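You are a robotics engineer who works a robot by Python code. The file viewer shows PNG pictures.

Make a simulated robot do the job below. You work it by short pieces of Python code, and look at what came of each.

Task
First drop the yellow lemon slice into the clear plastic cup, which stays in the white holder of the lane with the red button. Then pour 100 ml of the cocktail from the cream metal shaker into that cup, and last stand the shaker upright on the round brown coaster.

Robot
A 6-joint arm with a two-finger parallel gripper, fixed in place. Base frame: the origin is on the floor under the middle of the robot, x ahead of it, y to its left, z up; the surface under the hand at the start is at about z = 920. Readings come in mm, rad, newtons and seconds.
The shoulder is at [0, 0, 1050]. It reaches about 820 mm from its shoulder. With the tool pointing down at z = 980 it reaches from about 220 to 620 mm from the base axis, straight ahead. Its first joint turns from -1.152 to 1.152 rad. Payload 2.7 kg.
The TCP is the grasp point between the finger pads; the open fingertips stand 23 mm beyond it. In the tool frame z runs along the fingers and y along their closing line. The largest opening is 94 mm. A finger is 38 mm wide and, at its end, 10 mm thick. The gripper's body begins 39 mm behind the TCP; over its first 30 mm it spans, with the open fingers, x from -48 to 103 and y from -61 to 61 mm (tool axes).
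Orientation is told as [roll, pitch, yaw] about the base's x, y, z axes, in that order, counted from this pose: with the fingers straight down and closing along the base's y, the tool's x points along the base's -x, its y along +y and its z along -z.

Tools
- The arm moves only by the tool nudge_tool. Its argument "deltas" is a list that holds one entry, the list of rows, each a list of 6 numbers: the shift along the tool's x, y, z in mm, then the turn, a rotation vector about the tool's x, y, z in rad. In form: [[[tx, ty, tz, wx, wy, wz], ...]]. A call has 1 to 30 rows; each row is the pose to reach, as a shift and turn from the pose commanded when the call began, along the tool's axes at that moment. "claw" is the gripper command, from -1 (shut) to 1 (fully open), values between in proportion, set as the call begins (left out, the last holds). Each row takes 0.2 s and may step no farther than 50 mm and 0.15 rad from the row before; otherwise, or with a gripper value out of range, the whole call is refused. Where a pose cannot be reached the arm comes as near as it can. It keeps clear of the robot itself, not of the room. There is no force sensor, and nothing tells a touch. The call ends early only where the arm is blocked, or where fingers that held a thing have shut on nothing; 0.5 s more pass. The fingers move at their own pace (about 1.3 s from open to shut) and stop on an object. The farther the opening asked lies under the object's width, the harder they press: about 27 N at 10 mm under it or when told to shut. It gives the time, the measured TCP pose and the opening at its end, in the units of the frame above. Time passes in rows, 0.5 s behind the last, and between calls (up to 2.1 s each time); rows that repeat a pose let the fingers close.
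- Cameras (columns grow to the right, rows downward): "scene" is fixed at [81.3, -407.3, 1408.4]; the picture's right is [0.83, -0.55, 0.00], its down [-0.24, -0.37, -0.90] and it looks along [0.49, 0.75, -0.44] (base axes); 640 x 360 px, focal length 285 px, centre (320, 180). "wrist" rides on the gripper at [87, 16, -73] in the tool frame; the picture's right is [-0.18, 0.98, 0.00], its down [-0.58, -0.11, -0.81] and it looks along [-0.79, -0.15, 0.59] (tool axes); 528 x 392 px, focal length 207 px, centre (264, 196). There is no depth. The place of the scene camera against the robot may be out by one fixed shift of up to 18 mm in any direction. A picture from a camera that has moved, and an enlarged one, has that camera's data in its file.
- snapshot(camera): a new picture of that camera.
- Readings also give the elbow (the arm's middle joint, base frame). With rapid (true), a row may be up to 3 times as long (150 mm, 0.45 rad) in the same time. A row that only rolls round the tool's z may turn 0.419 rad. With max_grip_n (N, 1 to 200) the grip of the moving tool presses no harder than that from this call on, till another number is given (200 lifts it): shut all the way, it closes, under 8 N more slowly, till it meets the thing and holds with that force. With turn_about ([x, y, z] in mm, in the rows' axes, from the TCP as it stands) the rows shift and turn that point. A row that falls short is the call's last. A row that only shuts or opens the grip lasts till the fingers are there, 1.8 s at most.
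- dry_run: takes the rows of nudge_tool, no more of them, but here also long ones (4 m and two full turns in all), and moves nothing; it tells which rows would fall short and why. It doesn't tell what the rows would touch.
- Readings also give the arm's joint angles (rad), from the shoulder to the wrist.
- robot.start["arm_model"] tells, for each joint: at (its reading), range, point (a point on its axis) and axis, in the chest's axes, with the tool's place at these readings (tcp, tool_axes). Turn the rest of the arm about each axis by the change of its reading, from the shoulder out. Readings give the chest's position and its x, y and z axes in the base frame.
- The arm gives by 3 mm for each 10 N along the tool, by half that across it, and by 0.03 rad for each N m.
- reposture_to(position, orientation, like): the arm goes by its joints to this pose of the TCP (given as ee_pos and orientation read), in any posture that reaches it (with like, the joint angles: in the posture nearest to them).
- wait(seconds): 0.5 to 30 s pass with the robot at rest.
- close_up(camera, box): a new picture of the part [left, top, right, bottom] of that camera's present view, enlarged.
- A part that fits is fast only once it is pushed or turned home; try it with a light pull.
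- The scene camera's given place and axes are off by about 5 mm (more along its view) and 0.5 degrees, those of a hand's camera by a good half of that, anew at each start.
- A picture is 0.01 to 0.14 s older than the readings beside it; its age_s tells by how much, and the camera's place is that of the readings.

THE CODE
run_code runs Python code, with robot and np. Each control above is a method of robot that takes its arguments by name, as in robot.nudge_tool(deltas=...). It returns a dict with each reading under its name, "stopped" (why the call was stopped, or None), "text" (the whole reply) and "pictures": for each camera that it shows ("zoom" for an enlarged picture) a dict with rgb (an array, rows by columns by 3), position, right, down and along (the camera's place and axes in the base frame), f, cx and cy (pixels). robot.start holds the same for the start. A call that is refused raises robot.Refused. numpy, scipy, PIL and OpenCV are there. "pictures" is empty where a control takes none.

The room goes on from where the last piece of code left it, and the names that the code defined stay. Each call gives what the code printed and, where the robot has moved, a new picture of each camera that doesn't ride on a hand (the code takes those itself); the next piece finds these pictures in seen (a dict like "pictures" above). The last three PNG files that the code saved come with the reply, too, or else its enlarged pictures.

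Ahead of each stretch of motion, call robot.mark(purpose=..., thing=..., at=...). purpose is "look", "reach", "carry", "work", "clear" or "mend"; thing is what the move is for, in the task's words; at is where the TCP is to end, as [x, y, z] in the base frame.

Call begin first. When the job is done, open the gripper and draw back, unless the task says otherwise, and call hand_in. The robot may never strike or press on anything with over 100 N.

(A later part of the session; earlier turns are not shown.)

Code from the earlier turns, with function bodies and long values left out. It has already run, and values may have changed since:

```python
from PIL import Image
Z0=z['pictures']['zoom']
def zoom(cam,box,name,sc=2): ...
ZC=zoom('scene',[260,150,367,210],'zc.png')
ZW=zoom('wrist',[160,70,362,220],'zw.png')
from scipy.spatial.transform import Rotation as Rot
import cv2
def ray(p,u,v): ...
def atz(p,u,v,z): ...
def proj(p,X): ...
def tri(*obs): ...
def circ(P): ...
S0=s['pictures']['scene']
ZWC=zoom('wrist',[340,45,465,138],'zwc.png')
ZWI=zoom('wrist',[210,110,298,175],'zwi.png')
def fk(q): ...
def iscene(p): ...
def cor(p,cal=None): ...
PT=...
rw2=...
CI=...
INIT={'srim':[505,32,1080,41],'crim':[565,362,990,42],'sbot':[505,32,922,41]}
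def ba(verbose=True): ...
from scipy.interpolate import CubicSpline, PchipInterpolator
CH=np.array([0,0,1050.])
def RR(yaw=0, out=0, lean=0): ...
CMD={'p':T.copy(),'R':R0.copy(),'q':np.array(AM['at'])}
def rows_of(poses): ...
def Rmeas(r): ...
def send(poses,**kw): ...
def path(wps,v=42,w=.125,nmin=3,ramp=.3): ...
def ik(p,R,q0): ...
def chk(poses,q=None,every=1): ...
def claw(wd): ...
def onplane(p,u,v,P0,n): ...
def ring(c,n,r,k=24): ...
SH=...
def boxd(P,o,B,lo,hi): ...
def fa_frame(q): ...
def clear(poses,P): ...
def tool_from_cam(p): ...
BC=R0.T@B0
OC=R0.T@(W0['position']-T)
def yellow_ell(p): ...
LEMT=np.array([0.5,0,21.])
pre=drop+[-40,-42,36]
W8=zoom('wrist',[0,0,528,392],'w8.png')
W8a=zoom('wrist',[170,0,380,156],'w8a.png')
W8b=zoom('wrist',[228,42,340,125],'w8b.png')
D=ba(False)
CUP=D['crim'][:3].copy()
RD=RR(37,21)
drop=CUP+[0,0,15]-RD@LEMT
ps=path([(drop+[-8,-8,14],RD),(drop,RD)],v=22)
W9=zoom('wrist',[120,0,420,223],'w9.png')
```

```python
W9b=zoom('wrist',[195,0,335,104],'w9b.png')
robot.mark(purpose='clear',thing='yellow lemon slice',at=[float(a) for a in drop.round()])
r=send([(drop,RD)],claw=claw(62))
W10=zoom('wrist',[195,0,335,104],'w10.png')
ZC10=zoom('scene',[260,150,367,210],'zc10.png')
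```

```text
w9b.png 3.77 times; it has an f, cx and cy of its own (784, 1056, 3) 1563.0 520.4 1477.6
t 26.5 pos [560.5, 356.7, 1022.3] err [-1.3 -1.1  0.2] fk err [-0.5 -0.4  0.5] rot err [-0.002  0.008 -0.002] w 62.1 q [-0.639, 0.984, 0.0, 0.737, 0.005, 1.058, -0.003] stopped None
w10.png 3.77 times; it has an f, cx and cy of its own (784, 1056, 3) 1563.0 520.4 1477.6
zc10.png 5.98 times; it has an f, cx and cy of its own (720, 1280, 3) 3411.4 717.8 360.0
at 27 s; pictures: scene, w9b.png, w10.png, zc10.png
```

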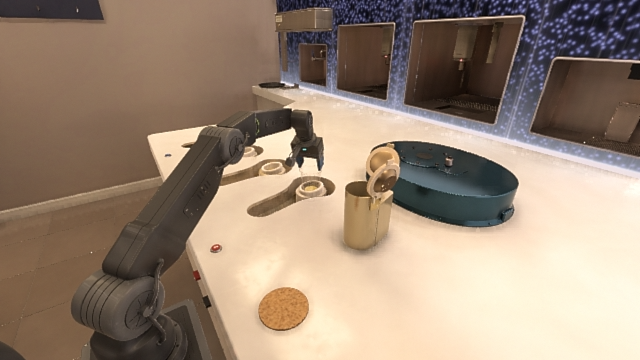

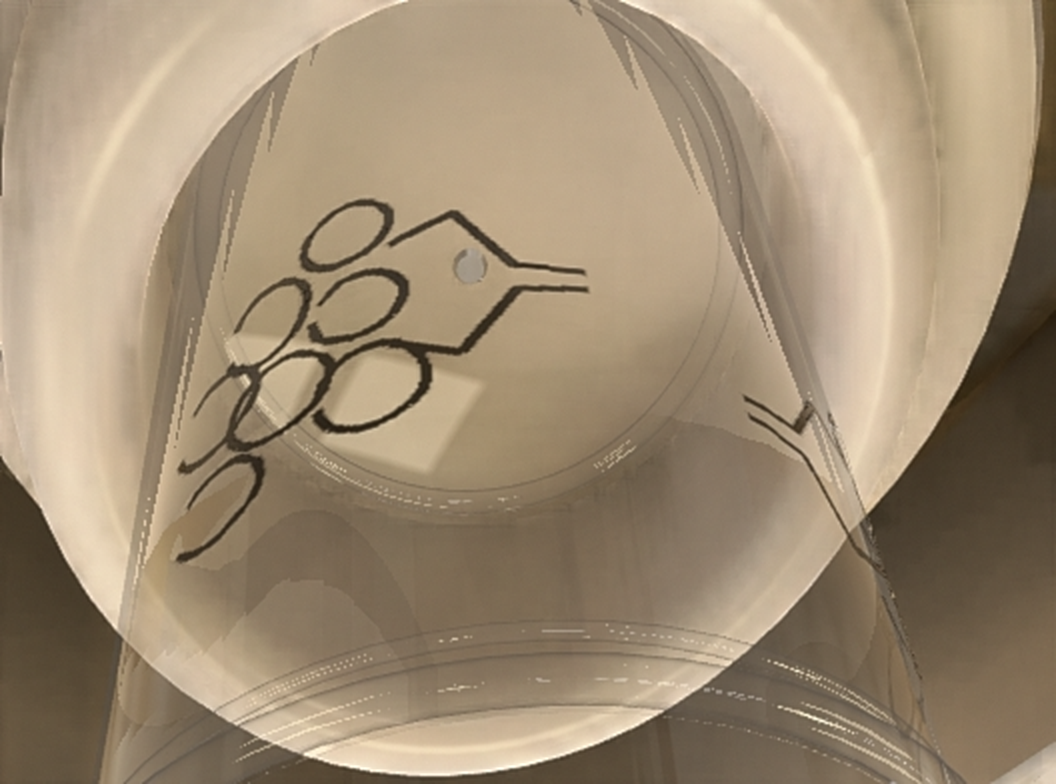

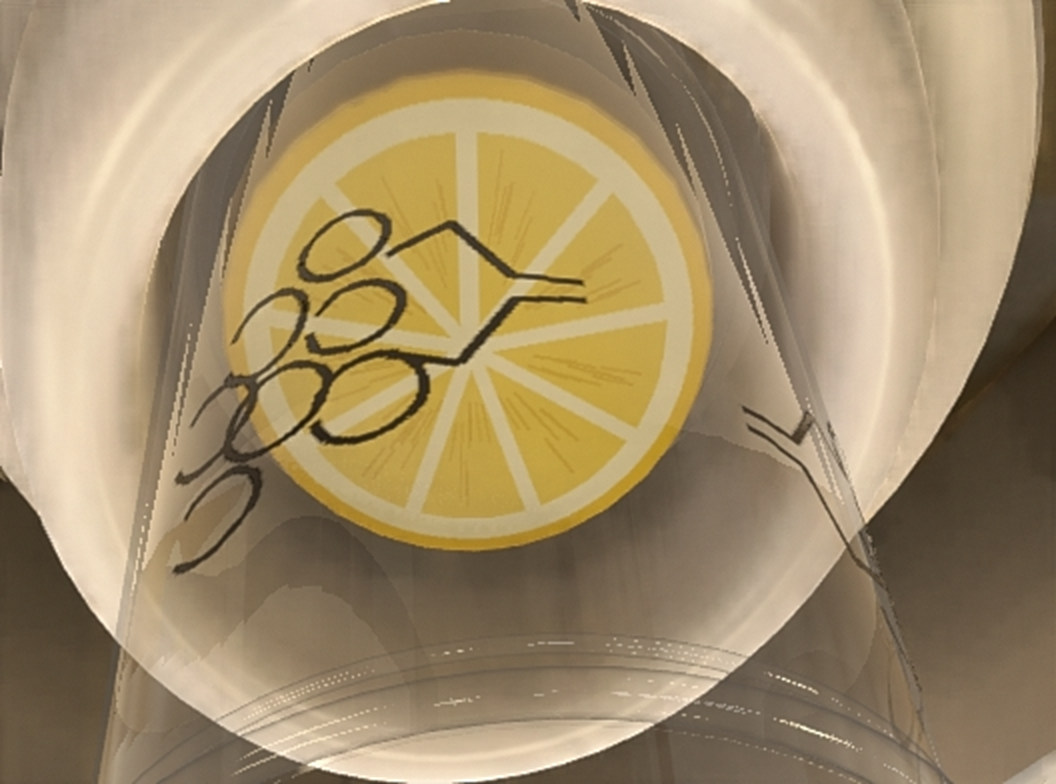

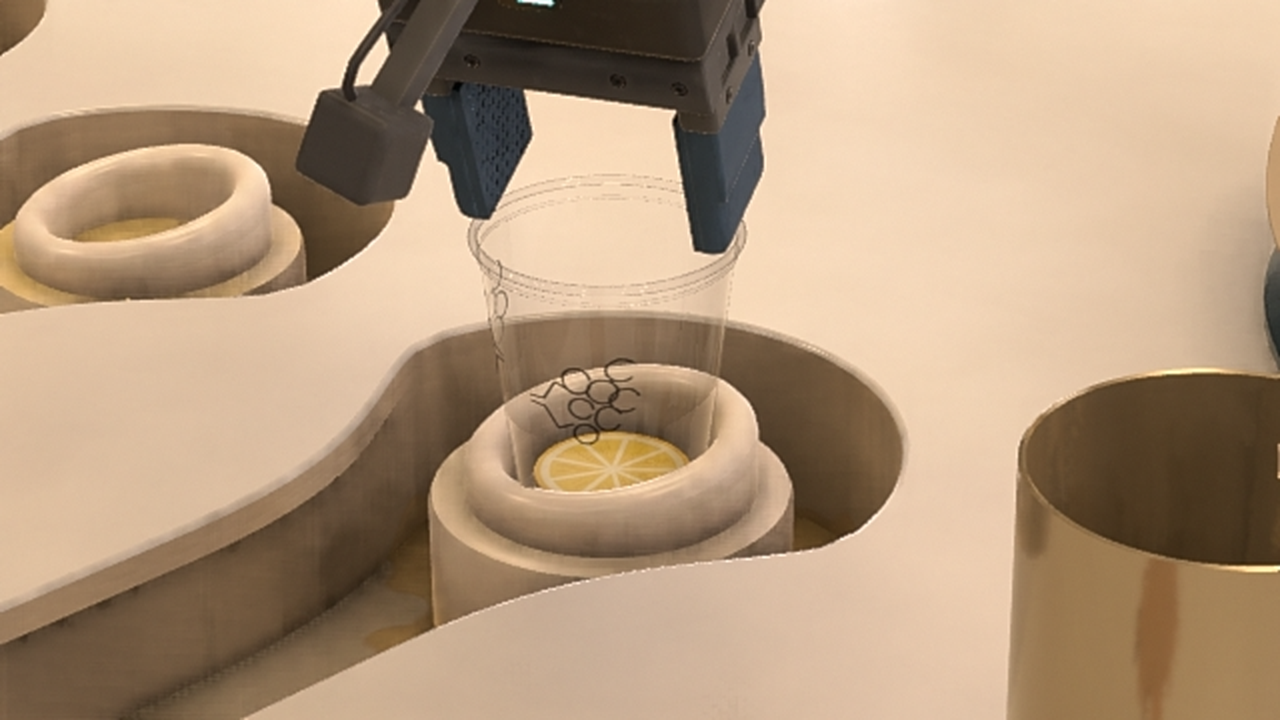

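```python
W11=zoom('wrist',[180,60,350,186],'w11.png')
PT['dot']=[(W9b,470,266),(W8b,427,270)]
PT['lg1'].append((W9b,347,235));PT['lg2'].append((W9b,359,306));PT['lg3'].append((W9b,373,386));PT['lg4'].append((W9b,586,281))
PT['lem3']=[(W10,470,347),(ZC10,613,470)]
CI['crim'].append((W9,[(278,455),(290,410),(325,368),(385,332),(450,314),(520,308),(600,315),(670,340),(720,378),(741,430),(733,470),(288,495)]))
CI['cbot']=[(W9b,[(224,290),(250,385),(330,458),(400,483),(470,490),(550,477),(630,432),(690,360),(718,280),(717,220)]),(W8b,[(207,320),(240,392),(300,437),(380,453),(470,441),(550,403),(615,342),(650,275),(655,235)])];INIT['cbot']=[567,362,897,27]
D=ba()
liq=[(325,250),(360,281),(410,311),(460,326),(520,331),(580,324),(640,303),(682,275)]
for z in range(990,1030,5): 
    A=np.array([atz(cor(ZWI),u,v,z) for u,v in liq]);print(z,circ(A),np.linalg.norm(A[:,:2]-D['srim'][:2],axis=1).round(1))
inner=[(229,395),(249,323),(297,264),(373,218),(480,199),(588,214),(675,259),(737,328),(758,410),(740,490),(685,562),(598,605),(510,618),(412,603),(315,558),(254,486)]
print('inner',circ([atz(cor(ZWI),u,v,D['srim'][2]) for u,v in inner]),'outer',circ([atz(cor(ZWI),u,v,D['srim'][2]) for u,v in rw2]))
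print('drum base',circ([atz(cor(Z0),u,v,920) for u,v in [(372,163),(420,189),(480,207),(540,216),(600,215),(311,105)]]))
print('drum top',[circ([atz(cor(S0),u,v,z) for u,v in [(372,149),(385,142),(410,141),(450,146),(490,159),(512,173),(518,185),(505,194),(475,196),(440,191),(405,178)]]) for z in (990,1000,1010,1020)])
```

```text
w11.png 3.11 times; it has an f, cx and cy of its own (784, 1056, 3) 1288.0 521.8 845.4
{'s': array([ 7.174,  5.193, -8.127, -0.011,  0.007,  0.001]), 'w': array([-0.656, -0.424, -4.352, -0.001, -0.002, -0.   ])} known [ 0.3  0.4  0.4 -0.1 -0.7  0.7  0.1  0.3 -1.3  1.1 -1.1  1.8  0.8  0.4  0.9 -0.1  0.7  0.9  0.1 -0.  -1.7 -1.  -1.4  0.3  0.5  0.1  0.9  0.9 -1.
  0.9  0.6 -0.5  0.5  1.2  0.8 -0.6 -1.6 -0.1] extra [-0.4  0.   0.9 -0.1]
lemon [ 555.1 -126.7  924.5] +- [0.4 0.4 0.6] rms 0.81
tabL [ 619.1   66.8 1160.1] +- [1.4 0.7 1. ] rms 0.02
tabR [ 623.    48.8 1160.3] +- [1.4 0.7 1. ] rms 0.19
plate_bn [ 494.3  -16.3 1042.7] +- [0.6 0.5 0.8] rms 0.63
plate_tn [ 493.7  -15.9 1074.2] +- [0.9 0.6 1. ] rms 0.22
plate_bf [ 520.8  -18.6 1044.6] +- [2.5 2.2 3. ] rms 0.23
riv1 [ 499.8  -19.5 1052.3] +- [2.  2.1 2.7] rms 0.64
riv2 [ 512.5  -20.8 1053.8] +- [2.5 2.2 2.9] rms 0.53
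blk1 [530.3 -10.8 920. ] +- [0.4 0.6 0.7] rms 0.35
blk2 [602.6  12.  920.5] +- [0.6 0.7 0.7] rms 0.74
str [ 507.9  -51.  1123.7] +- [0.7 0.4 0.6] rms 0.89
lemon2 [ 353.4 -107.2  924.5] +- [0.6 0.5 0.6] rms 0.44
lg1 [544.2 339.8 936. ] +- [1.1 0.7 1.5] rms 0.69
lg2 [542.9 339.9 944.7] +- [1.1 0.7 1.5] rms 0.63
lg3 [541.5 340.1 954.1] +- [1.2 0.8 1.5] rms 0.7
lg4 [534.4 354.8 944.7] +- [1.2 1.  1.7] rms 0.64
dot [568.3 364.1 896. ] +- [2.5 1.6 3.6] rms 0.77
lem3 [566.  361.9 906.7] +- [1.6 1.  2.2] rms 0.59
srim [ 507.1   29.3 1077.8   43.4] +- [0.5 0.3 0.4 0.2] rms 0.87
crim [567.9 363.6 986.4  42.1] +- [0.9 0.6 0.8 0.3] rms 0.8
sbot [507.2  29.3 922.5  42.5] +- [0.6 0.4 1.1 0.6] rms 0.28
lem [ 554.5 -127.4  925.3   24.5] +- [0.3 0.3 0.5 0.2] rms 0.46
cbot [569.9 364.7 894.8  26.4] +- [2.4 1.5 3.4 0.6] rms 0.81
990 [513.1  27.4  43.7   0.2] [48.1 48.9 50.  50.1 49.8 49.4 48.8 47.9]
995 [509.8  28.3  43.2   0.2] [45.1 45.6 46.3 46.2 45.9 45.6 45.4 45. ]
1000 [506.6  29.2  42.6   0.2] [42.4 42.4 42.6 42.3 42.  41.9 42.2 42.3]
1005 [503.4  30.2  42.1   0.2] [39.7 39.2 39.  38.5 38.1 38.3 39.1 39.8]
1010 [500.1  31.1  41.5   0.2] [37.3 36.2 35.4 34.6 34.2 34.6 36.  37.4]
1015 [496.9  32.   41.    0.2] [35.1 33.3 31.9 30.8 30.3 31.1 33.2 35.3]
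1020 [493.7  33.   40.4   0.2] [33.2 30.7 28.5 27.  26.4 27.6 30.5 33.5]
1025 [490.4  33.9  39.9   0.2] [31.6 28.3 25.3 23.2 22.5 24.3 28.2 32. ]
inner [506.6  29.8  41.4   0.3] outer [506.8  29.7  42.9   0.3]
drum base [1021.2  121.4  298.2    4.2]
drum top [array([985.3, 152.6, 243.7,  21.4]), array([963.6, 138.9, 237.8,  20.9]), array([942. , 125.2, 232. ,  20.4]), array([920.3, 111.5, 226.2,  19.9])]
at 27 s; pictures: w11.png
```

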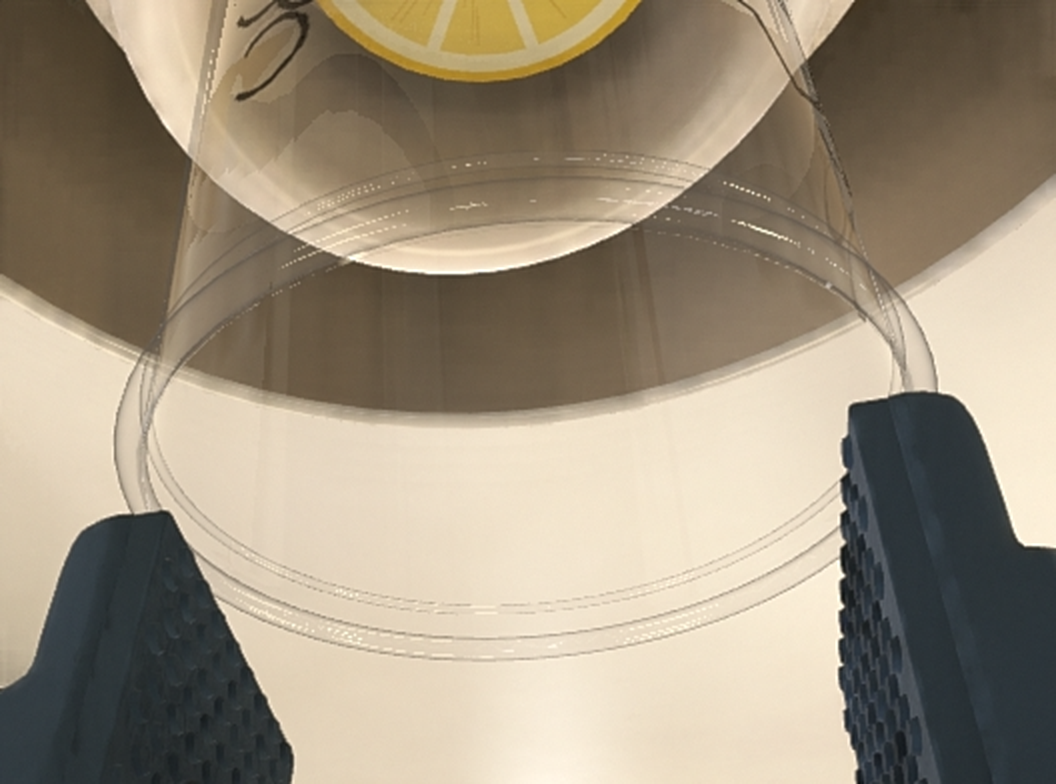

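```python
def hc(c,z,r,k=120):
    t=np.linspace(0,2*np.pi,k);return np.c_[c[0]+r*np.cos(t),c[1]+r*np.sin(t),np.full(k,z)]
def overlay(p,curves,name,step=1):
    im=p['rgb'].copy()
    for C,col in curves:
        for u,v in proj(cor(p),C)[::step]:
            if abs(u)<5000 and abs(v)<5000: cv2.circle(im,(int(round(u-.5)),int(round(v-.5))),1,col,-1)
    Image.fromarray(im).save(name)
# inner rim edge in W11
rin=[(150,425),(185,352),(270,290),(400,240),(540,220),(680,230),(800,270),(870,320),(903,385)]
rin2=[(230,575),(330,618),(480,639),(620,622),(740,580),(820,522)]
for z in (985,986,987,988,989): print(z,circ([atz(cor(W11),u,v,z) for u,v in rin+rin2]))
def sil(p,u,v,c):
    o,d=ray(cor(p),u,v);t=((c[:2]-o[:2])@d[:2])/(d[:2]@d[:2]);X=o+t*d;return round(X[2],1),round(np.linalg.norm(X[:2]-c[:2]),1)
cc=D['crim']
print('scene L',[sil(ZC,u,v,cc) for u,v in [(484,290),(492,345),(503,410),(517,480)]])
print('scene R',[sil(ZC,u,v,cc) for u,v in [(731,290),(724,345),(716,405),(711,445)]])
print('logo',[(k,D[k][2].round(1),np.linalg.norm(D[k][:2]-cc[:2]).round(1)) for k in('lg1','lg2','lg3','lg4')])
for p,uv in ((W9b,(470,266)),(W8b,(427,270))): print('dot',sil(p,*uv,cc))
far=[(535,472),(560,458),(600,449),(640,450),(680,462)]
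for z in (894,896,898,900): print(z,[round(np.linalg.norm(atz(cor(ZC),u,v,z)[:2]-cc[:2]),1) for u,v in far])
cur=[(hc(cc,987.5,38.8),(255,0,0)),(hc(cc,897,26.3),(0,0,255)),(hc(cc,932,32.3),(0,160,0)),(hc(cc,960,35.3),(0,160,160)),(hc(cc,900,28.8),(255,0,255))]
overlay(ZC,cur,'o1.png');overlay(W9,cur,'o2.png');overlay(W8b,cur,'o3.png')
```

```text
985 [566.9 362.2  38.1   0.6]
986 [565.4 361.4  37.6   0.6]
987 [564.  360.6  37.1   0.6]
988 [562.6 359.8  36.6   0.6]
989 [561.2 359.   36.1   0.6]
scene L [(np.float64(968.7), np.float64(37.2)), (np.float64(950.3), np.float64(35.3)), (np.float64(928.1), np.float64(32.6)), (np.float64(903.7), np.float64(28.9))]
scene R [(np.float64(967.7), np.float64(36.6)), (np.float64(949.3), np.float64(34.6)), (np.float64(928.9), np.float64(32.2)), (np.float64(915.0), np.float64(30.7))]
logo [('lg1', np.float64(936.0), np.float64(33.6)), ('lg2', np.float64(944.7), np.float64(34.5)), ('lg3', np.float64(954.1), np.float64(35.4)), ('lg4', np.float64(944.7), np.float64(34.6))]
dot (np.float64(896.5), np.float64(0.6))
dot (np.float64(896.7), np.float64(0.4))
894 [np.float64(32.4), np.float64(34.9), np.float64(36.8), np.float64(36.8), np.float64(34.9)]
896 [np.float64(30.0), np.float64(31.6), np.float64(33.1), np.float64(33.2), np.float64(32.0)]
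898 [np.float64(27.8), np.float64(28.5), np.float64(29.4), np.float64(29.6), np.float64(29.4)]
900 [np.float64(26.0), np.float64(25.4), np.float64(25.7), np.float64(26.1), np.float64(26.9)]
at 27 s; pictures: o1.png, o2.png, o3.png
```

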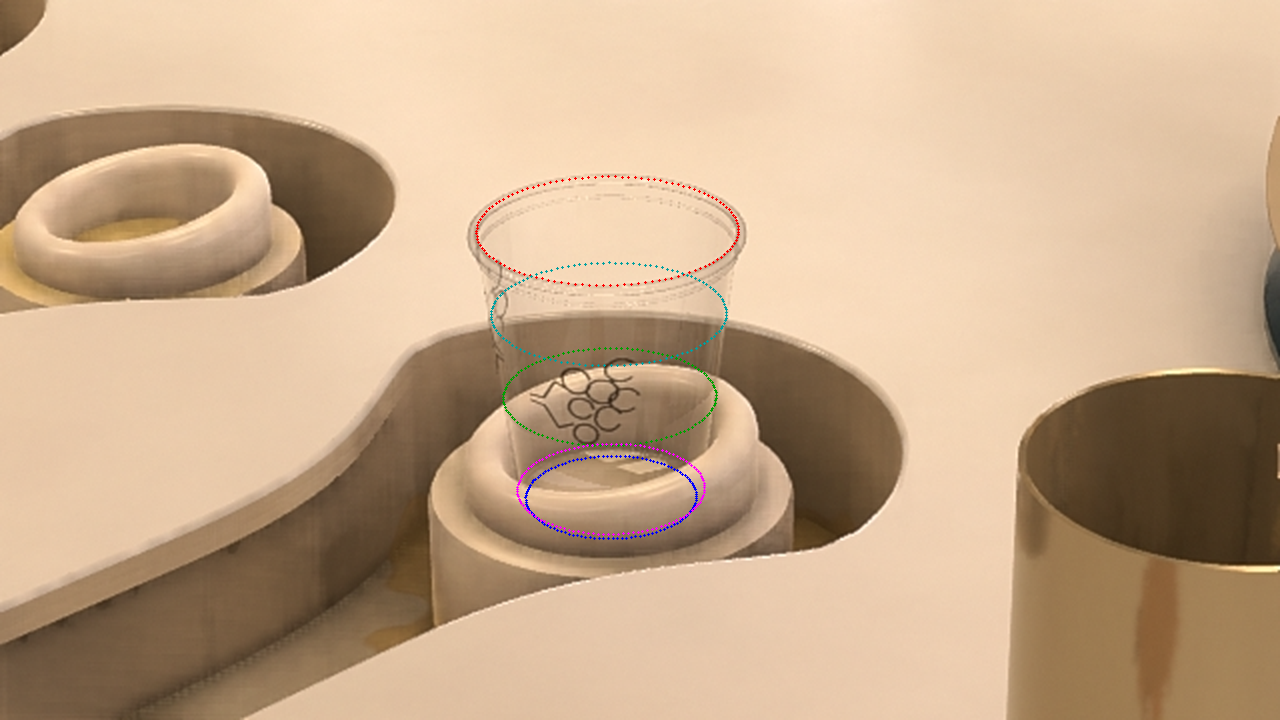

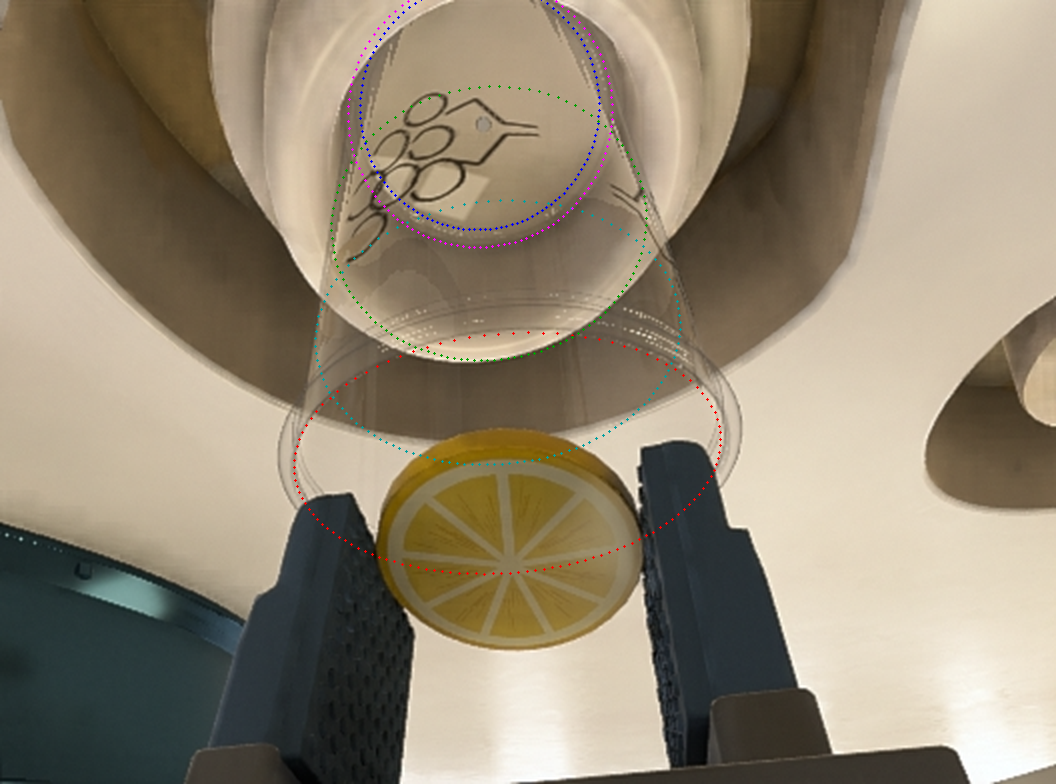

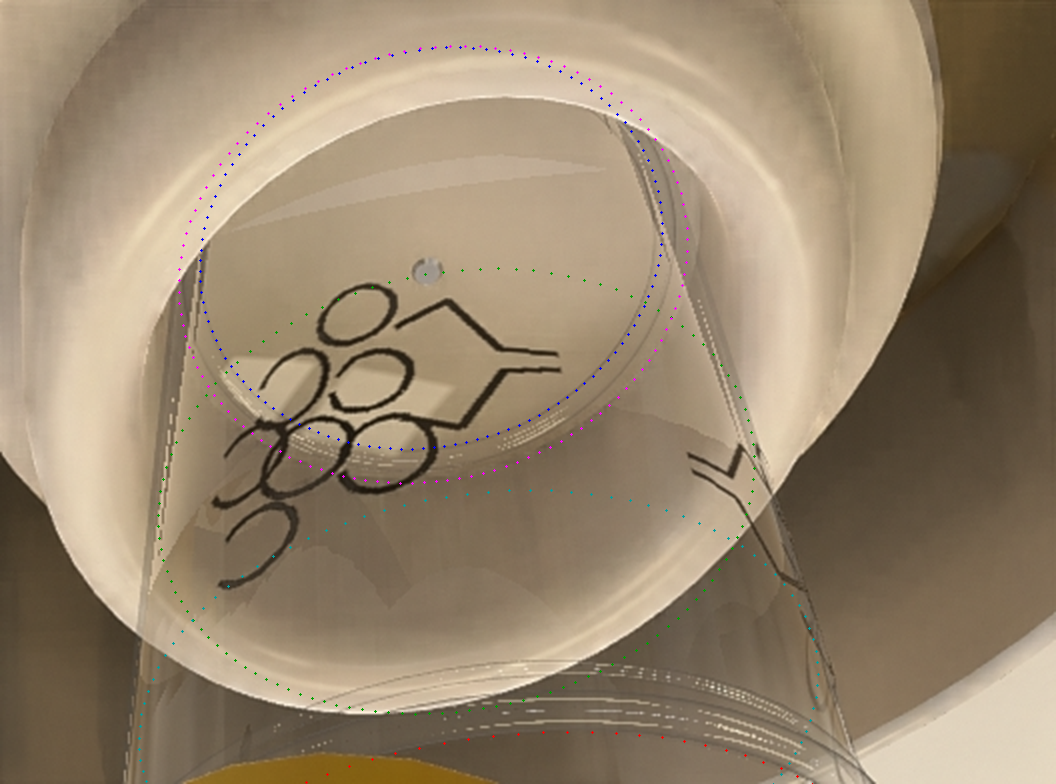

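```python
ZB=896.8
def rc(z): return 28.2+0.12*(z-900)
def vol(z): a,b=rc(ZB),rc(z);return np.pi*(z-ZB)*(a*a+a*b+b*b)/3/1000
print([(z,round(vol(z),1)) for z in range(920,942,2)])
SC=np.array([507.3,29.3,920.3]);HS=157.3;RS=42.9;YAW0=13.5
def Rz(a): return Rot.from_euler('z',a,degrees=True).as_matrix()
RG=RR(YAW0,77);PG=np.r_[SC[:2],1019.5]-12*Rz(YAW0)[:,0]
GR={'R':Rz(YAW0).T@RG,'p':Rz(YAW0).T@(PG-SC)}   # tool in the shaker frame (x to block, y pour side, z up)
LIP=np.array([0,RS,HS])
def RSh(yaw,th): return Rz(yaw)@Rot.from_euler('x',-th,degrees=True).as_matrix()
def tool_of(base,Rs): return base+Rs@GR['p'],Rs@GR['R']
def pour_pose(yaw,th,back=18,up=36):
    lip=np.r_[cc[:2],987.5+up]-back*Rz(yaw)[:,1];Rs=RSh(yaw,th);return lip-Rs@LIP,Rs
def blocked(X,cam,boxes):
    t=np.linspace(0.01,0.97,300)[:,None];P=X+t*(cam-X)
    return [n for n,(o,B,lo,hi) in boxes.items() if boxd(P,o,B,lo,hi)==0]
camS=cor(S0)['position']
for yaw in (0,10,20,30,40,50,60,70,80):
    b,Rs=pour_pose(yaw,65);p,R=tool_of(b,Rs)
    q,e=ik(p,R,[-.5,.8,0,1.4,0,-.6,-1.1]);o,B=fa_frame(q);el=fk(q)[2][3]
    ua=el-CH;ua/=np.linalg.norm(ua);lat=np.array([np.sin(q[0]),np.cos(q[0]),0])
    boxes=dict(fa=(o,B,[-220,33,-36],[33,72,36]),el=(o,B,[-360,5,-50],[-220,92,36]),body=(p,R,[-26,-54,-93],[26,54,-39]),wr=(p,R,[-33,-33,-205],[33,33,-93]),fing=(p,R,[-20,-61,-45],[20,61,23]),cam=(p,R,[78,0,-100],[113,32,-62]),sh=(b,Rs,[-36,-40,0],[100,40,157]),ua=(CH,np.c_[ua,lat,np.cross(ua,lat)],[0,-35,-45],[340,35,45]))
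    L=hc(cc,930,32,13)[:-1];bl=[blocked(X,camS,boxes) for X in L]
    wc=dict(position=p+R@OC,right=(R@BC)[:,0],down=(R@BC)[:,1],along=(R@BC)[:,2],f=207.3,cx=264,cy=196)
    blockc=b+Rs@[100,40,0]
    print(yaw,p.round(),q.round(2),round(e,1),'free',sum(not x for x in bl),set(sum(bl,[])),'block corner',blockc.round(),'drum',round(np.linalg.norm(blockc[:2]-[1021,121])-298))
print(proj(cor(wc),L).round().T,proj(cor(wc),hc(cc,987,40,13)).round().T)
print('drum edge',[atz(cor(W8),u,v,920).round() for u,v in [(10,238),(150,256),(300,296),(385,333)]],[atz(cor(ZW),u,v,920).round() for u,v in [(385,650),(420,590),(640,493),(780,477),(930,482)]])
```

```text
[(920, 62.2), (922, 68.2), (924, 74.2), (926, 80.3), (928, 86.5), (930, 92.8), (932, 99.2), (934, 105.7), (936, 112.3), (938, 119.0), (940, 125.8)]
0 [ 556.  275. 1038.] [-0.71  0.79  0.    1.41  1.23 -0.99 -2.02] 0.0 free 4 {'sh', 'cam', 'fing', 'body'} block corner [668. 202. 960.] drum 64
10 [ 571.  274. 1038.] [-0.66  0.77  0.    1.46  1.02 -0.85 -1.89] 0.0 free 4 {'cam', 'fing', 'body'} block corner [694. 222. 960.] drum 44
20 [ 587.  276. 1038.] [-0.62  0.77  0.    1.49  0.75 -0.73 -1.7 ] 0.0 free 6 {'wr', 'fing', 'body'} block corner [717. 246. 960.] drum 30
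30 [ 602.  281. 1038.] [-0.57  0.78  0.    1.51  0.41 -0.66 -1.45] 0.0 free 3 {'wr', 'body'} block corner [735. 274. 960.] drum 26
40 [ 616.  288. 1038.] [-0.51  0.81  0.    1.49  0.04 -0.64 -1.17] 0.0 free 0 {'wr', 'body'} block corner [748. 304. 960.] drum 30
50 [ 628.  297. 1038.] [-0.46  0.86  0.    1.45 -0.34 -0.67 -0.89] 0.0 free 0 {'fa', 'wr'} block corner [756. 336. 960.] drum 43
60 [ 639.  309. 1038.] [-0.4   0.93  0.    1.36 -0.69 -0.73 -0.64] 0.0 free 0 {'fa', 'wr'} block corner [758. 369. 960.] drum 64
70 [ 647.  322. 1038.] [-0.35  1.02  0.    1.2  -0.99 -0.82 -0.41] 0.0 free 4 {'fa'} block corner [754. 402. 960.] drum 90
80 [ 653.  336. 1038.] [-0.32  1.15  0.    0.97 -1.25 -0.93 -0.19] 0.0 free 2 {'fa', 'el'} block corner [745. 434. 960.] drum 120
[[478. 461. 454. 455. 463. 476. 494. 513. 529. 535. 524. 502.]
 [151. 148. 156. 171. 189. 209. 227. 239. 241. 226. 198. 169.]] [[371. 366. 368. 374. 384. 395. 407. 417. 421. 416. 401. 384. 371.]
 [184. 177. 182. 196. 215. 237. 258. 276. 282. 270. 241. 207. 184.]]
drum edge [array([728., 101., 920.]), array([722., 163., 920.]), array([744., 245., 920.]), array([791., 314., 920.])] [array([ 850., -127.,  920.]), array([790., -83., 920.]), array([726.,  72., 920.]), array([728., 155., 920.]), array([749., 242., 920.])]
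at 27 s; pictures: none, as the robot has not moved
```

```python
f0=Rz(YAW0)[:,0]
qG,e=ik(PG,RG,[-.1,.4,0,2.1,0,-.8,0]);print(qG,e)
qA,_=ik(PG-52*f0+[0,0,7],RG,qG);qB,_=ik(PG-78*f0+22*Rz(YAW0)[:,1]+[0,0,18],RR(15,74),qG)
q0,_=ik(CMD['p'],CMD['R'],CMD['q'])
q1,_=ik(np.array([520,318,1052.]),RR(36,29),q0)
q2,_=ik(np.array([432,165,1056.]),RR(27,56),[-.45,.3,0,2.0,0,-.1,0])
print(q0,q1,q2,qB,qA,sep='\n')
q2[4]=0;q2[6]=0
def jpath(Q,v=42,w=.125,ramp=.25):
    Q=np.array(Q);F=[fk(q) for q in Q]
    d=[max(np.linalg.norm(F[i+1][0]-F[i][0])/v,Rot.from_matrix(F[i][1].T@F[i+1][1]).magnitude()/w) for i in range(len(Q)-1)]
    u=np.r_[0,np.cumsum(d)];n=int(np.ceil(u[-1]/(1-ramp)))
    tt=np.linspace(0,1,1001);vel=np.sin(np.minimum(1,np.minimum(tt,1-tt)/ramp)*np.pi/2)**2;sv=np.cumsum(vel);sv/=sv[-1]
    f=PchipInterpolator(u,Q);return [(lambda z:(z[0],Rot.from_matrix(z[1]).as_matrix()))(fk(f(a))) for a in np.interp(np.arange(1,n+1)/n,tt,sv)*u[-1]]
ps=jpath([q0,q1,q2,qB,qA],v=36,w=.1)
SH2=np.vstack([SH,hc(cc,987,42,24)])
for p,R in ps:
    print(p.round(),'fingers',round(min(boxd(SH2,p,R,[-21,47,-45],[21,66,23]),boxd(SH2,p,R,[-21,-66,-45],[21,-47,23]))),'body',round(boxd(SH2,p,R,[-33,-55,-205],[33,55,-39])),'cam z',(p+R@[113,16,-79]).round())
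chk(ps,every=2)
print(robot.dry_run(deltas=[rows_of(ps)])['text'])
```

```text
[-0.107  0.424  0.     2.266 -0.161 -0.896  0.072] 2.696015596237572e-13
[-0.64   0.984  0.     0.74   0.003  1.052 -0.007]
[-0.629  0.644  0.     1.287 -0.     0.704  0.   ]
[-0.47   0.146  0.     2.228 -0.007 -0.21   0.006]
[-0.138  0.176  0.     2.532 -0.157 -0.862  0.068]
[-0.082  0.305  0.     2.446 -0.183 -0.958  0.071]
[ 561.  357. 1023.] fingers 12 body 62 cam z [ 444.  289. 1056.]
[ 555.  352. 1031.] fingers 19 body 70 cam z [ 437.  284. 1061.]
[ 539.  337. 1044.] fingers 35 body 89 cam z [ 420.  269. 1067.]
[ 517.  315. 1053.] fingers 53 body 110 cam z [ 397.  247. 1065.]
[ 497.  289. 1060.] fingers 73 body 132 cam z [ 375.  223. 1060.]
[ 476.  258. 1067.] fingers 99 body 117 cam z [ 353.  196. 1054.]
[ 458.  226. 1071.] fingers 88 body 97 cam z [ 334.  168. 1044.]
[ 442.  194. 1068.] fingers 68 body 80 cam z [ 319.  143. 1028.]
[ 432.  165. 1056.] fingers 47 body 66 cam z [ 310.  121. 1007.]
[ 426.  130. 1041.] fingers 18 body 50 cam z [305.  95. 983.]
[ 419.   90. 1032.] fingers 0 body 49 cam z [301.  63. 964.]
[ 414.   54. 1031.] fingers 12 body 66 cam z [300.  36. 953.]
[ 415.   30. 1037.] fingers 24 body 75 cam z [307.  18. 951.]
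[ 431.   19. 1033.] fingers 21 body 65 cam z [327.  10. 942.]
[ 443.   15. 1027.] fingers 18 body 55 cam z [340.   7. 935.]
[ 445.   14. 1026.] fingers 18 body 54 cam z [342.   6. 934.]
0 [ 561.  357. 1023.] [-0.64  0.97  0.    0.76  0.    1.04 -0.01] e 0.0 elbow [ 225.  167. 1207.] wrist [ 511.  320. 1184.]
2 [ 539.  337. 1044.] [-0.64  0.77  0.    1.07  0.    0.85 -0.  ] e 0.0 elbow [ 196.  145. 1259.] wrist [ 479.  293. 1199.]
4 [ 497.  289. 1060.] [-0.61  0.49  0.    1.54 -0.    0.5   0.  ] e 0.0 elbow [ 144.  101. 1319.] wrist [ 416.  233. 1201.]
6 [ 458.  226. 1071.] [-0.55  0.25  0.    1.94 -0.    0.14  0.  ] e 0.0 elbow [  91.   56. 1353.] wrist [ 352.  160. 1189.]
8 [ 432.  165. 1056.] [-0.47  0.15  0.    2.23 -0.   -0.21  0.  ] e 0.0 elbow [  67.   34. 1362.] wrist [ 305.  100. 1152.]
10 [ 419.   90. 1032.] [-0.31  0.15  0.    2.43 -0.06 -0.57  0.03] e 0.0 elbow [  73.   23. 1362.] wrist [ 274.   37. 1107.]
12 [ 415.   30. 1037.] [-0.14  0.18  0.    2.53 -0.16 -0.86  0.07] e 0.0 elbow [  83.   12. 1360.] wrist [ 255.  -13. 1085.]
14 [ 443.   15. 1027.] [-0.08  0.3   0.    2.45 -0.18 -0.95  0.07] e 0.0 elbow [ 120.   10. 1348.] wrist [ 280.  -24. 1066.]
15 [ 445.   14. 1026.] [-0.08  0.3   0.    2.45 -0.18 -0.96  0.07] e 0.0 elbow [ 123.   10. 1347.] wrist [ 282.  -25. 1065.]
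every row is in reach
at 27 s; pictures: scene
```

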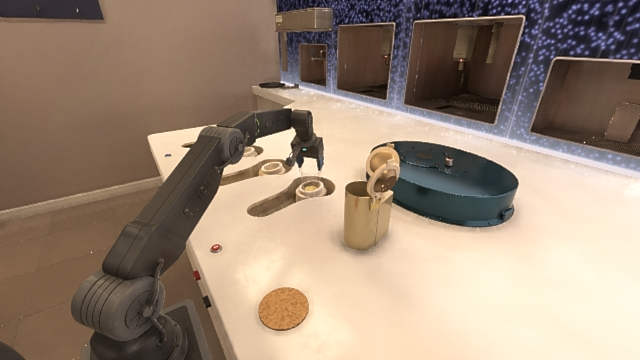

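```python
q2,_=ik(np.array([408,165,1056.]),RR(28.5,49),[-.45,.3,0,2.0,0,-.1,0]);q2[4]=q2[6]=0
q3,_=ik(np.array([388,72,1042.]),RR(17.5,62),[-.3,.1,0,2.4,0,-.5,0])
qB,_=ik(PG-86*f0+6*Rz(YAW0)[:,1]+[0,0,16],RR(13,73),qG)
print(q2,q3,qB)
ps=jpath([q0,q1,q2,q3,qB,qA],v=36,w=.1)
for p,R in ps:
    print(p.round(),'fingers',round(min(boxd(SH2,p,R,[-21,47,-45],[21,66,23]),boxd(SH2,p,R,[-21,-66,-45],[21,-47,23]))),'body',round(boxd(SH2,p,R,[-33,-55,-205],[33,55,-39])),'cam z',(p+R@[113,16,-79]).round())
print(robot.dry_run(deltas=[rows_of(ps)])['text'])
def steps(ps):
    a=[(CMD['p'],CMD['R'])]+ps
    print(len(ps),'max step',max(np.linalg.norm(x[0]-y[0]) for x,y in zip(a,a[1:])).round(1),round(max(Rot.from_matrix(x[1].T@y[1]).magnitude() for x,y in zip(a,a[1:])),3))
steps(ps)
```

```text
[-0.477  0.089  0.     2.167  0.     0.035  0.   ] [-0.308  0.019  0.     2.516  0.005 -0.475 -0.003] [-0.093  0.164  0.     2.546 -0.171 -0.848  0.074]
[ 561.  357. 1023.] fingers 12 body 62 cam z [ 445.  289. 1056.]
[ 556.  353. 1028.] fingers 16 body 68 cam z [ 439.  285. 1059.]
[ 544.  342. 1039.] fingers 29 body 82 cam z [ 425.  274. 1063.]
[ 523.  321. 1051.] fingers 48 body 104 cam z [ 403.  253. 1066.]
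[ 502.  297. 1062.] fingers 71 body 129 cam z [ 381.  230. 1068.]
[ 482.  268. 1075.] fingers 98 body 127 cam z [ 359.  204. 1071.]
[ 463.  238. 1084.] fingers 99 body 107 cam z [ 339.  177. 1071.]
[ 446.  207. 1087.] fingers 78 body 91 cam z [ 321.  152. 1065.]
[ 431.  178. 1080.] fingers 59 body 80 cam z [ 305.  128. 1050.]
[ 415.  149. 1062.] fingers 41 body 71 cam z [ 289.  105. 1026.]
[ 397.  117. 1044.] fingers 29 body 68 cam z [ 270.   80. 1000.]
[ 386.   86. 1037.] fingers 30 body 78 cam z [261.  59. 982.]
[ 394.   56. 1048.] fingers 31 body 86 cam z [276.  40. 977.]
[ 406.   23. 1046.] fingers 36 body 79 cam z [294.  13. 964.]
[ 413.   12. 1033.] fingers 39 body 82 cam z [304.   3. 947.]
[ 433.   13. 1029.] fingers 26 body 65 cam z [327.   5. 939.]
[ 443.   14. 1027.] fingers 19 body 55 cam z [340.   6. 935.]
[ 445.   14. 1026.] fingers 18 body 54 cam z [342.   6. 934.]
every row is in reach
18 max step 41.6 0.148
at 27 s; pictures: scene
```

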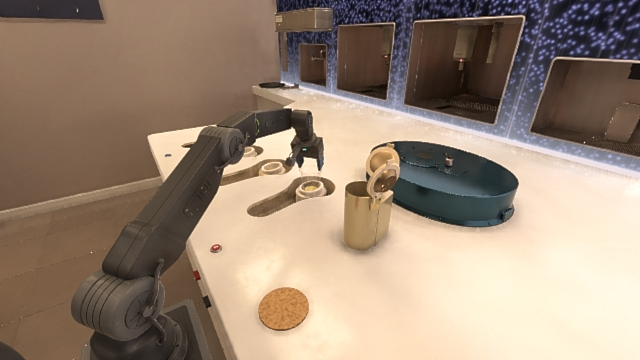

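```python
ps=jpath([q0,q1,q2,q3,qB,qA],v=34,w=.093)
n=len(ps);zz=PchipInterpolator([-1,1,4,7,12,15,n-1],[CMD['p'][2],1028,1058,1066,1046,1036,ps[-1][0][2]])(np.arange(n))
ps=[(np.r_[p[:2],z],R) for (p,R),z in zip(ps,zz)];steps(ps)
t=robot.dry_run(deltas=[rows_of(ps)])['text'];print(t);assert t.startswith('every')
robot.mark(purpose='reach',thing='cream metal shaker',at=[float(a) for a in PG.round()])
r=send(ps,claw=1,max_grip_n=200)
W12=zoom('wrist',[0,0,528,392],'w12.png')
ZG12=zoom('scene',[230,165,443,285],'zg12.png')
```

```text
19 max step 34.6 0.136
every row is in reach
t 30.6 pos [444.5, 13.0, 1026.2] err [-0.6 -1.4 -0.3] fk err [-1.2 -0.9 -0.4] rot err [0.003 0.005 0.002] w 94.1 q [-0.079, 0.302, 0.0, 2.45, -0.187, -0.956, 0.077] stopped None
w12.png 1.00 times; it has an f, cx and cy of its own (784, 1056, 3) 414.6 528.0 392.0
zg12.png 3.00 times; it has an f, cx and cy of its own (720, 1280, 3) 1711.0 541.0 90.0
at 31 s; pictures: scene, w12.png, zg12.png
```

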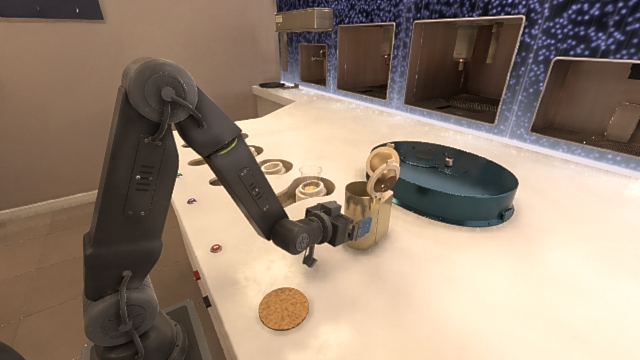

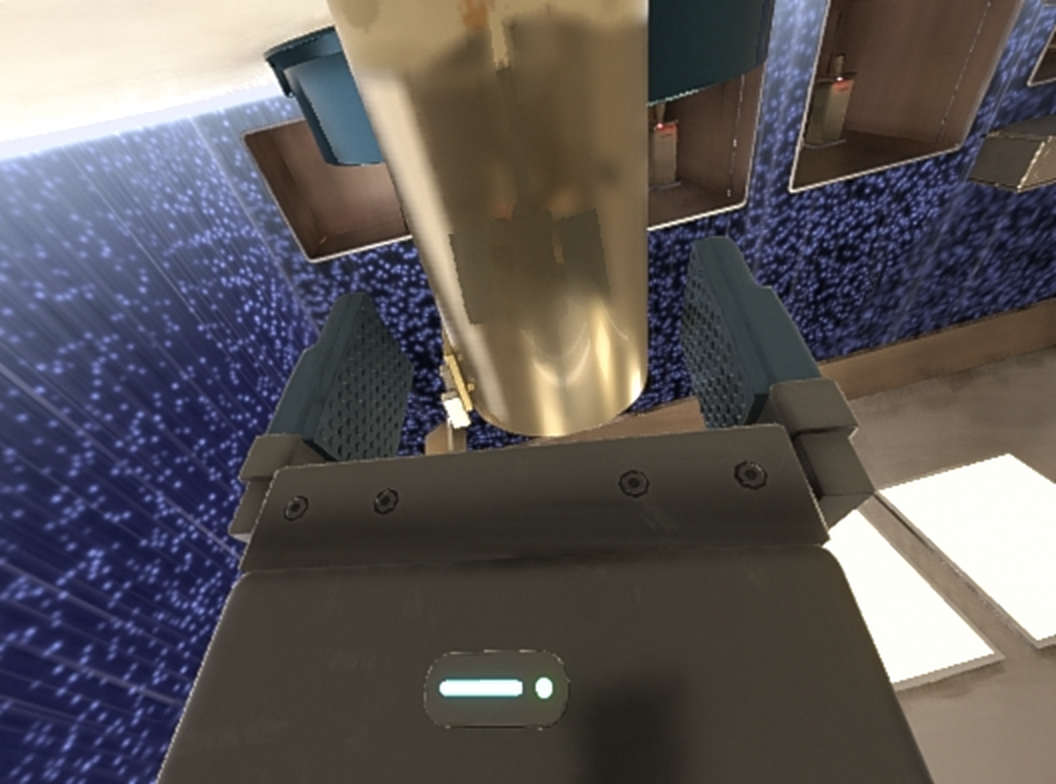

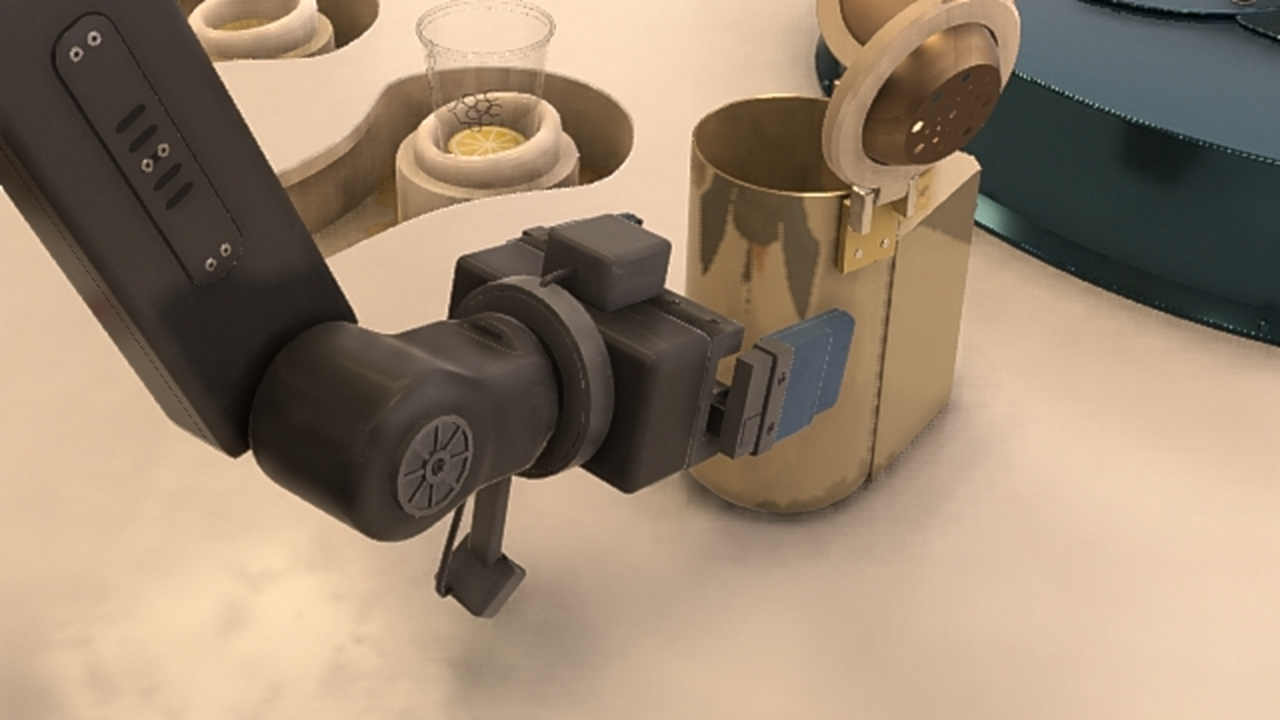

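```python
W12a=zoom('wrist',[150,0,450,223],'w12a.png')
def cyl_curves(base,Rs):
    out=[]
    for h in (0,HS): out.append((base+hc([0,0],h,RS)@Rs.T,(255,0,0)))
    for h in np.arange(20,HS,20): out.append((base+hc([0,0],h,RS,80)@Rs.T,(0,255,0)))
    return out
overlay(W12a,cyl_curves(SC,Rz(YAW0)),'o1.png')
for uv in [(328,0),(385,162),(440,310),(648,0),(648,200),(648,370)]: print(sil(W12,*uv,SC))
p12,R12=tool_from_cam(W12);print(p12)
print('cam low',[ (y,onplane(ZG12,489,617,p12+R12@[0,y,0],R12[:,1]).round(1)) for y in (4,10,16)])
print('top box',[ (y,(R12.T@(onplane(ZG12,670,241,p12+R12@[0,y,0],R12[:,1])-p12)).round(1)) for y in (-12,-16,-20)])
```

```text
w12a.png 1.76 times; it has an f, cx and cy of its own (784, 1056, 3) 729.0 401.4 689.0
(np.float64(937.2), np.float64(42.1))
(np.float64(974.8), np.float64(42.7))
(np.float64(1028.1), np.float64(42.5))
(np.float64(952.5), np.float64(42.8))
(np.float64(1003.2), np.float64(42.7))
(np.float64(1077.6), np.float64(42.5))
[ 444.263   13.265 1026.272]
cam low [(4, array([335. ,  -8.3, 944.5])), (10, array([339.5,  -1. , 936.2])), (16, array([344. ,   6.4, 928. ]))]
top box [(-12, array([-45.4, -12. , -44.1])), (-16, array([-48.2, -16. , -50.1])), (-20, array([-51. , -20. , -56.2]))]
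at 31 s; pictures: w12a.png, o1.png
```

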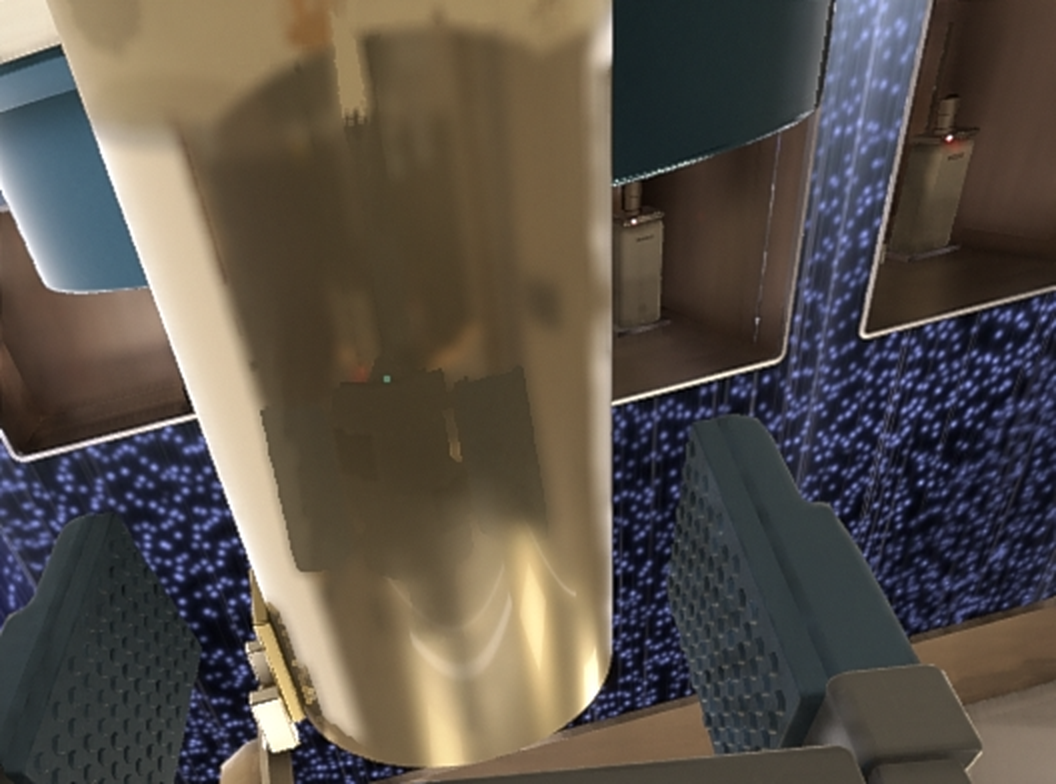

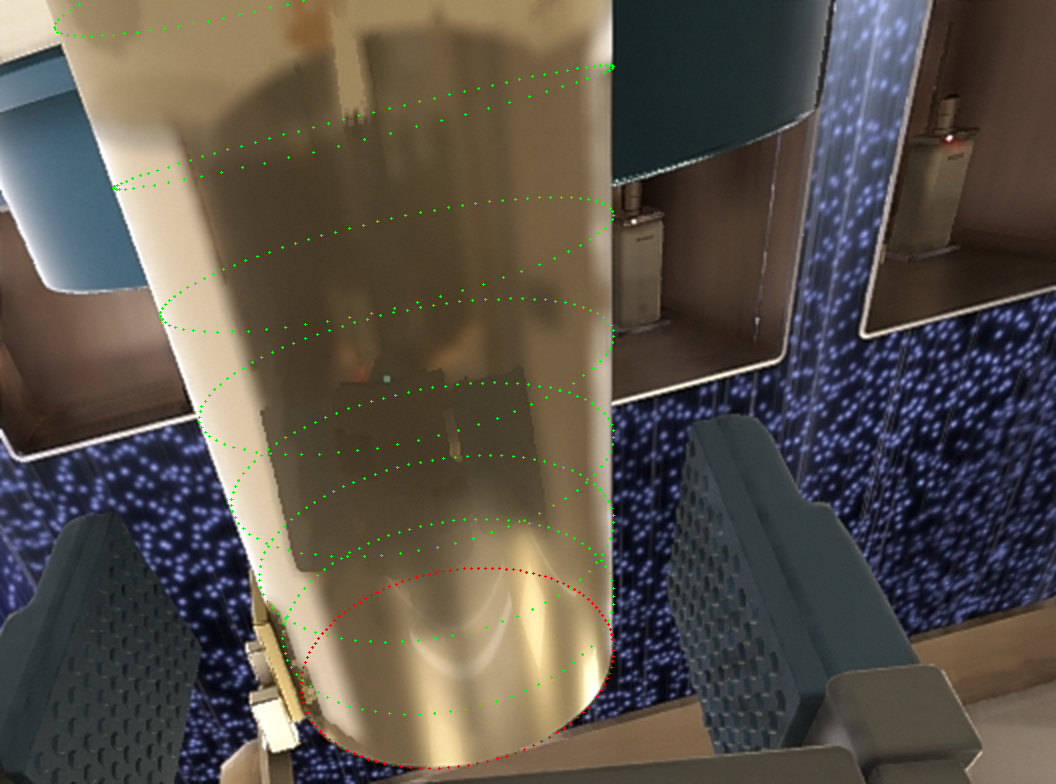

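```python
PGc=PG+[0,0.6,-0.2]
ps=path([(PGc-28*f0+[0,0,0.8],RG),(PGc,RG)],v=13)
r=send(ps)
W13=zoom('wrist',[100,0,450,260],'w13.png')
overlay(W13,cyl_curves(SC,Rz(YAW0)),'o1.png')
ZG13=zoom('scene',[270,175,448,275],'zg13.png')
```

```text
t 32.1 pos [494.2, 29.0, 1017.8] err [-1.4  1.9 -1.5] fk err [-1.1  0.3 -1.3] rot err [0.002 0.005 0.002] w 94.1 q [-0.11, 0.424, 0.0, 2.269, -0.157, -0.895, 0.073] stopped None
w13.png 1.51 times; it has an f, cx and cy of its own (784, 1056, 3) 625.2 494.8 591.0
zg13.png 3.60 times; it has an f, cx and cy of its own (720, 1280, 3) 2050.6 359.6 36.4
at 32 s; pictures: scene, w13.png, o1.png, zg13.png
```

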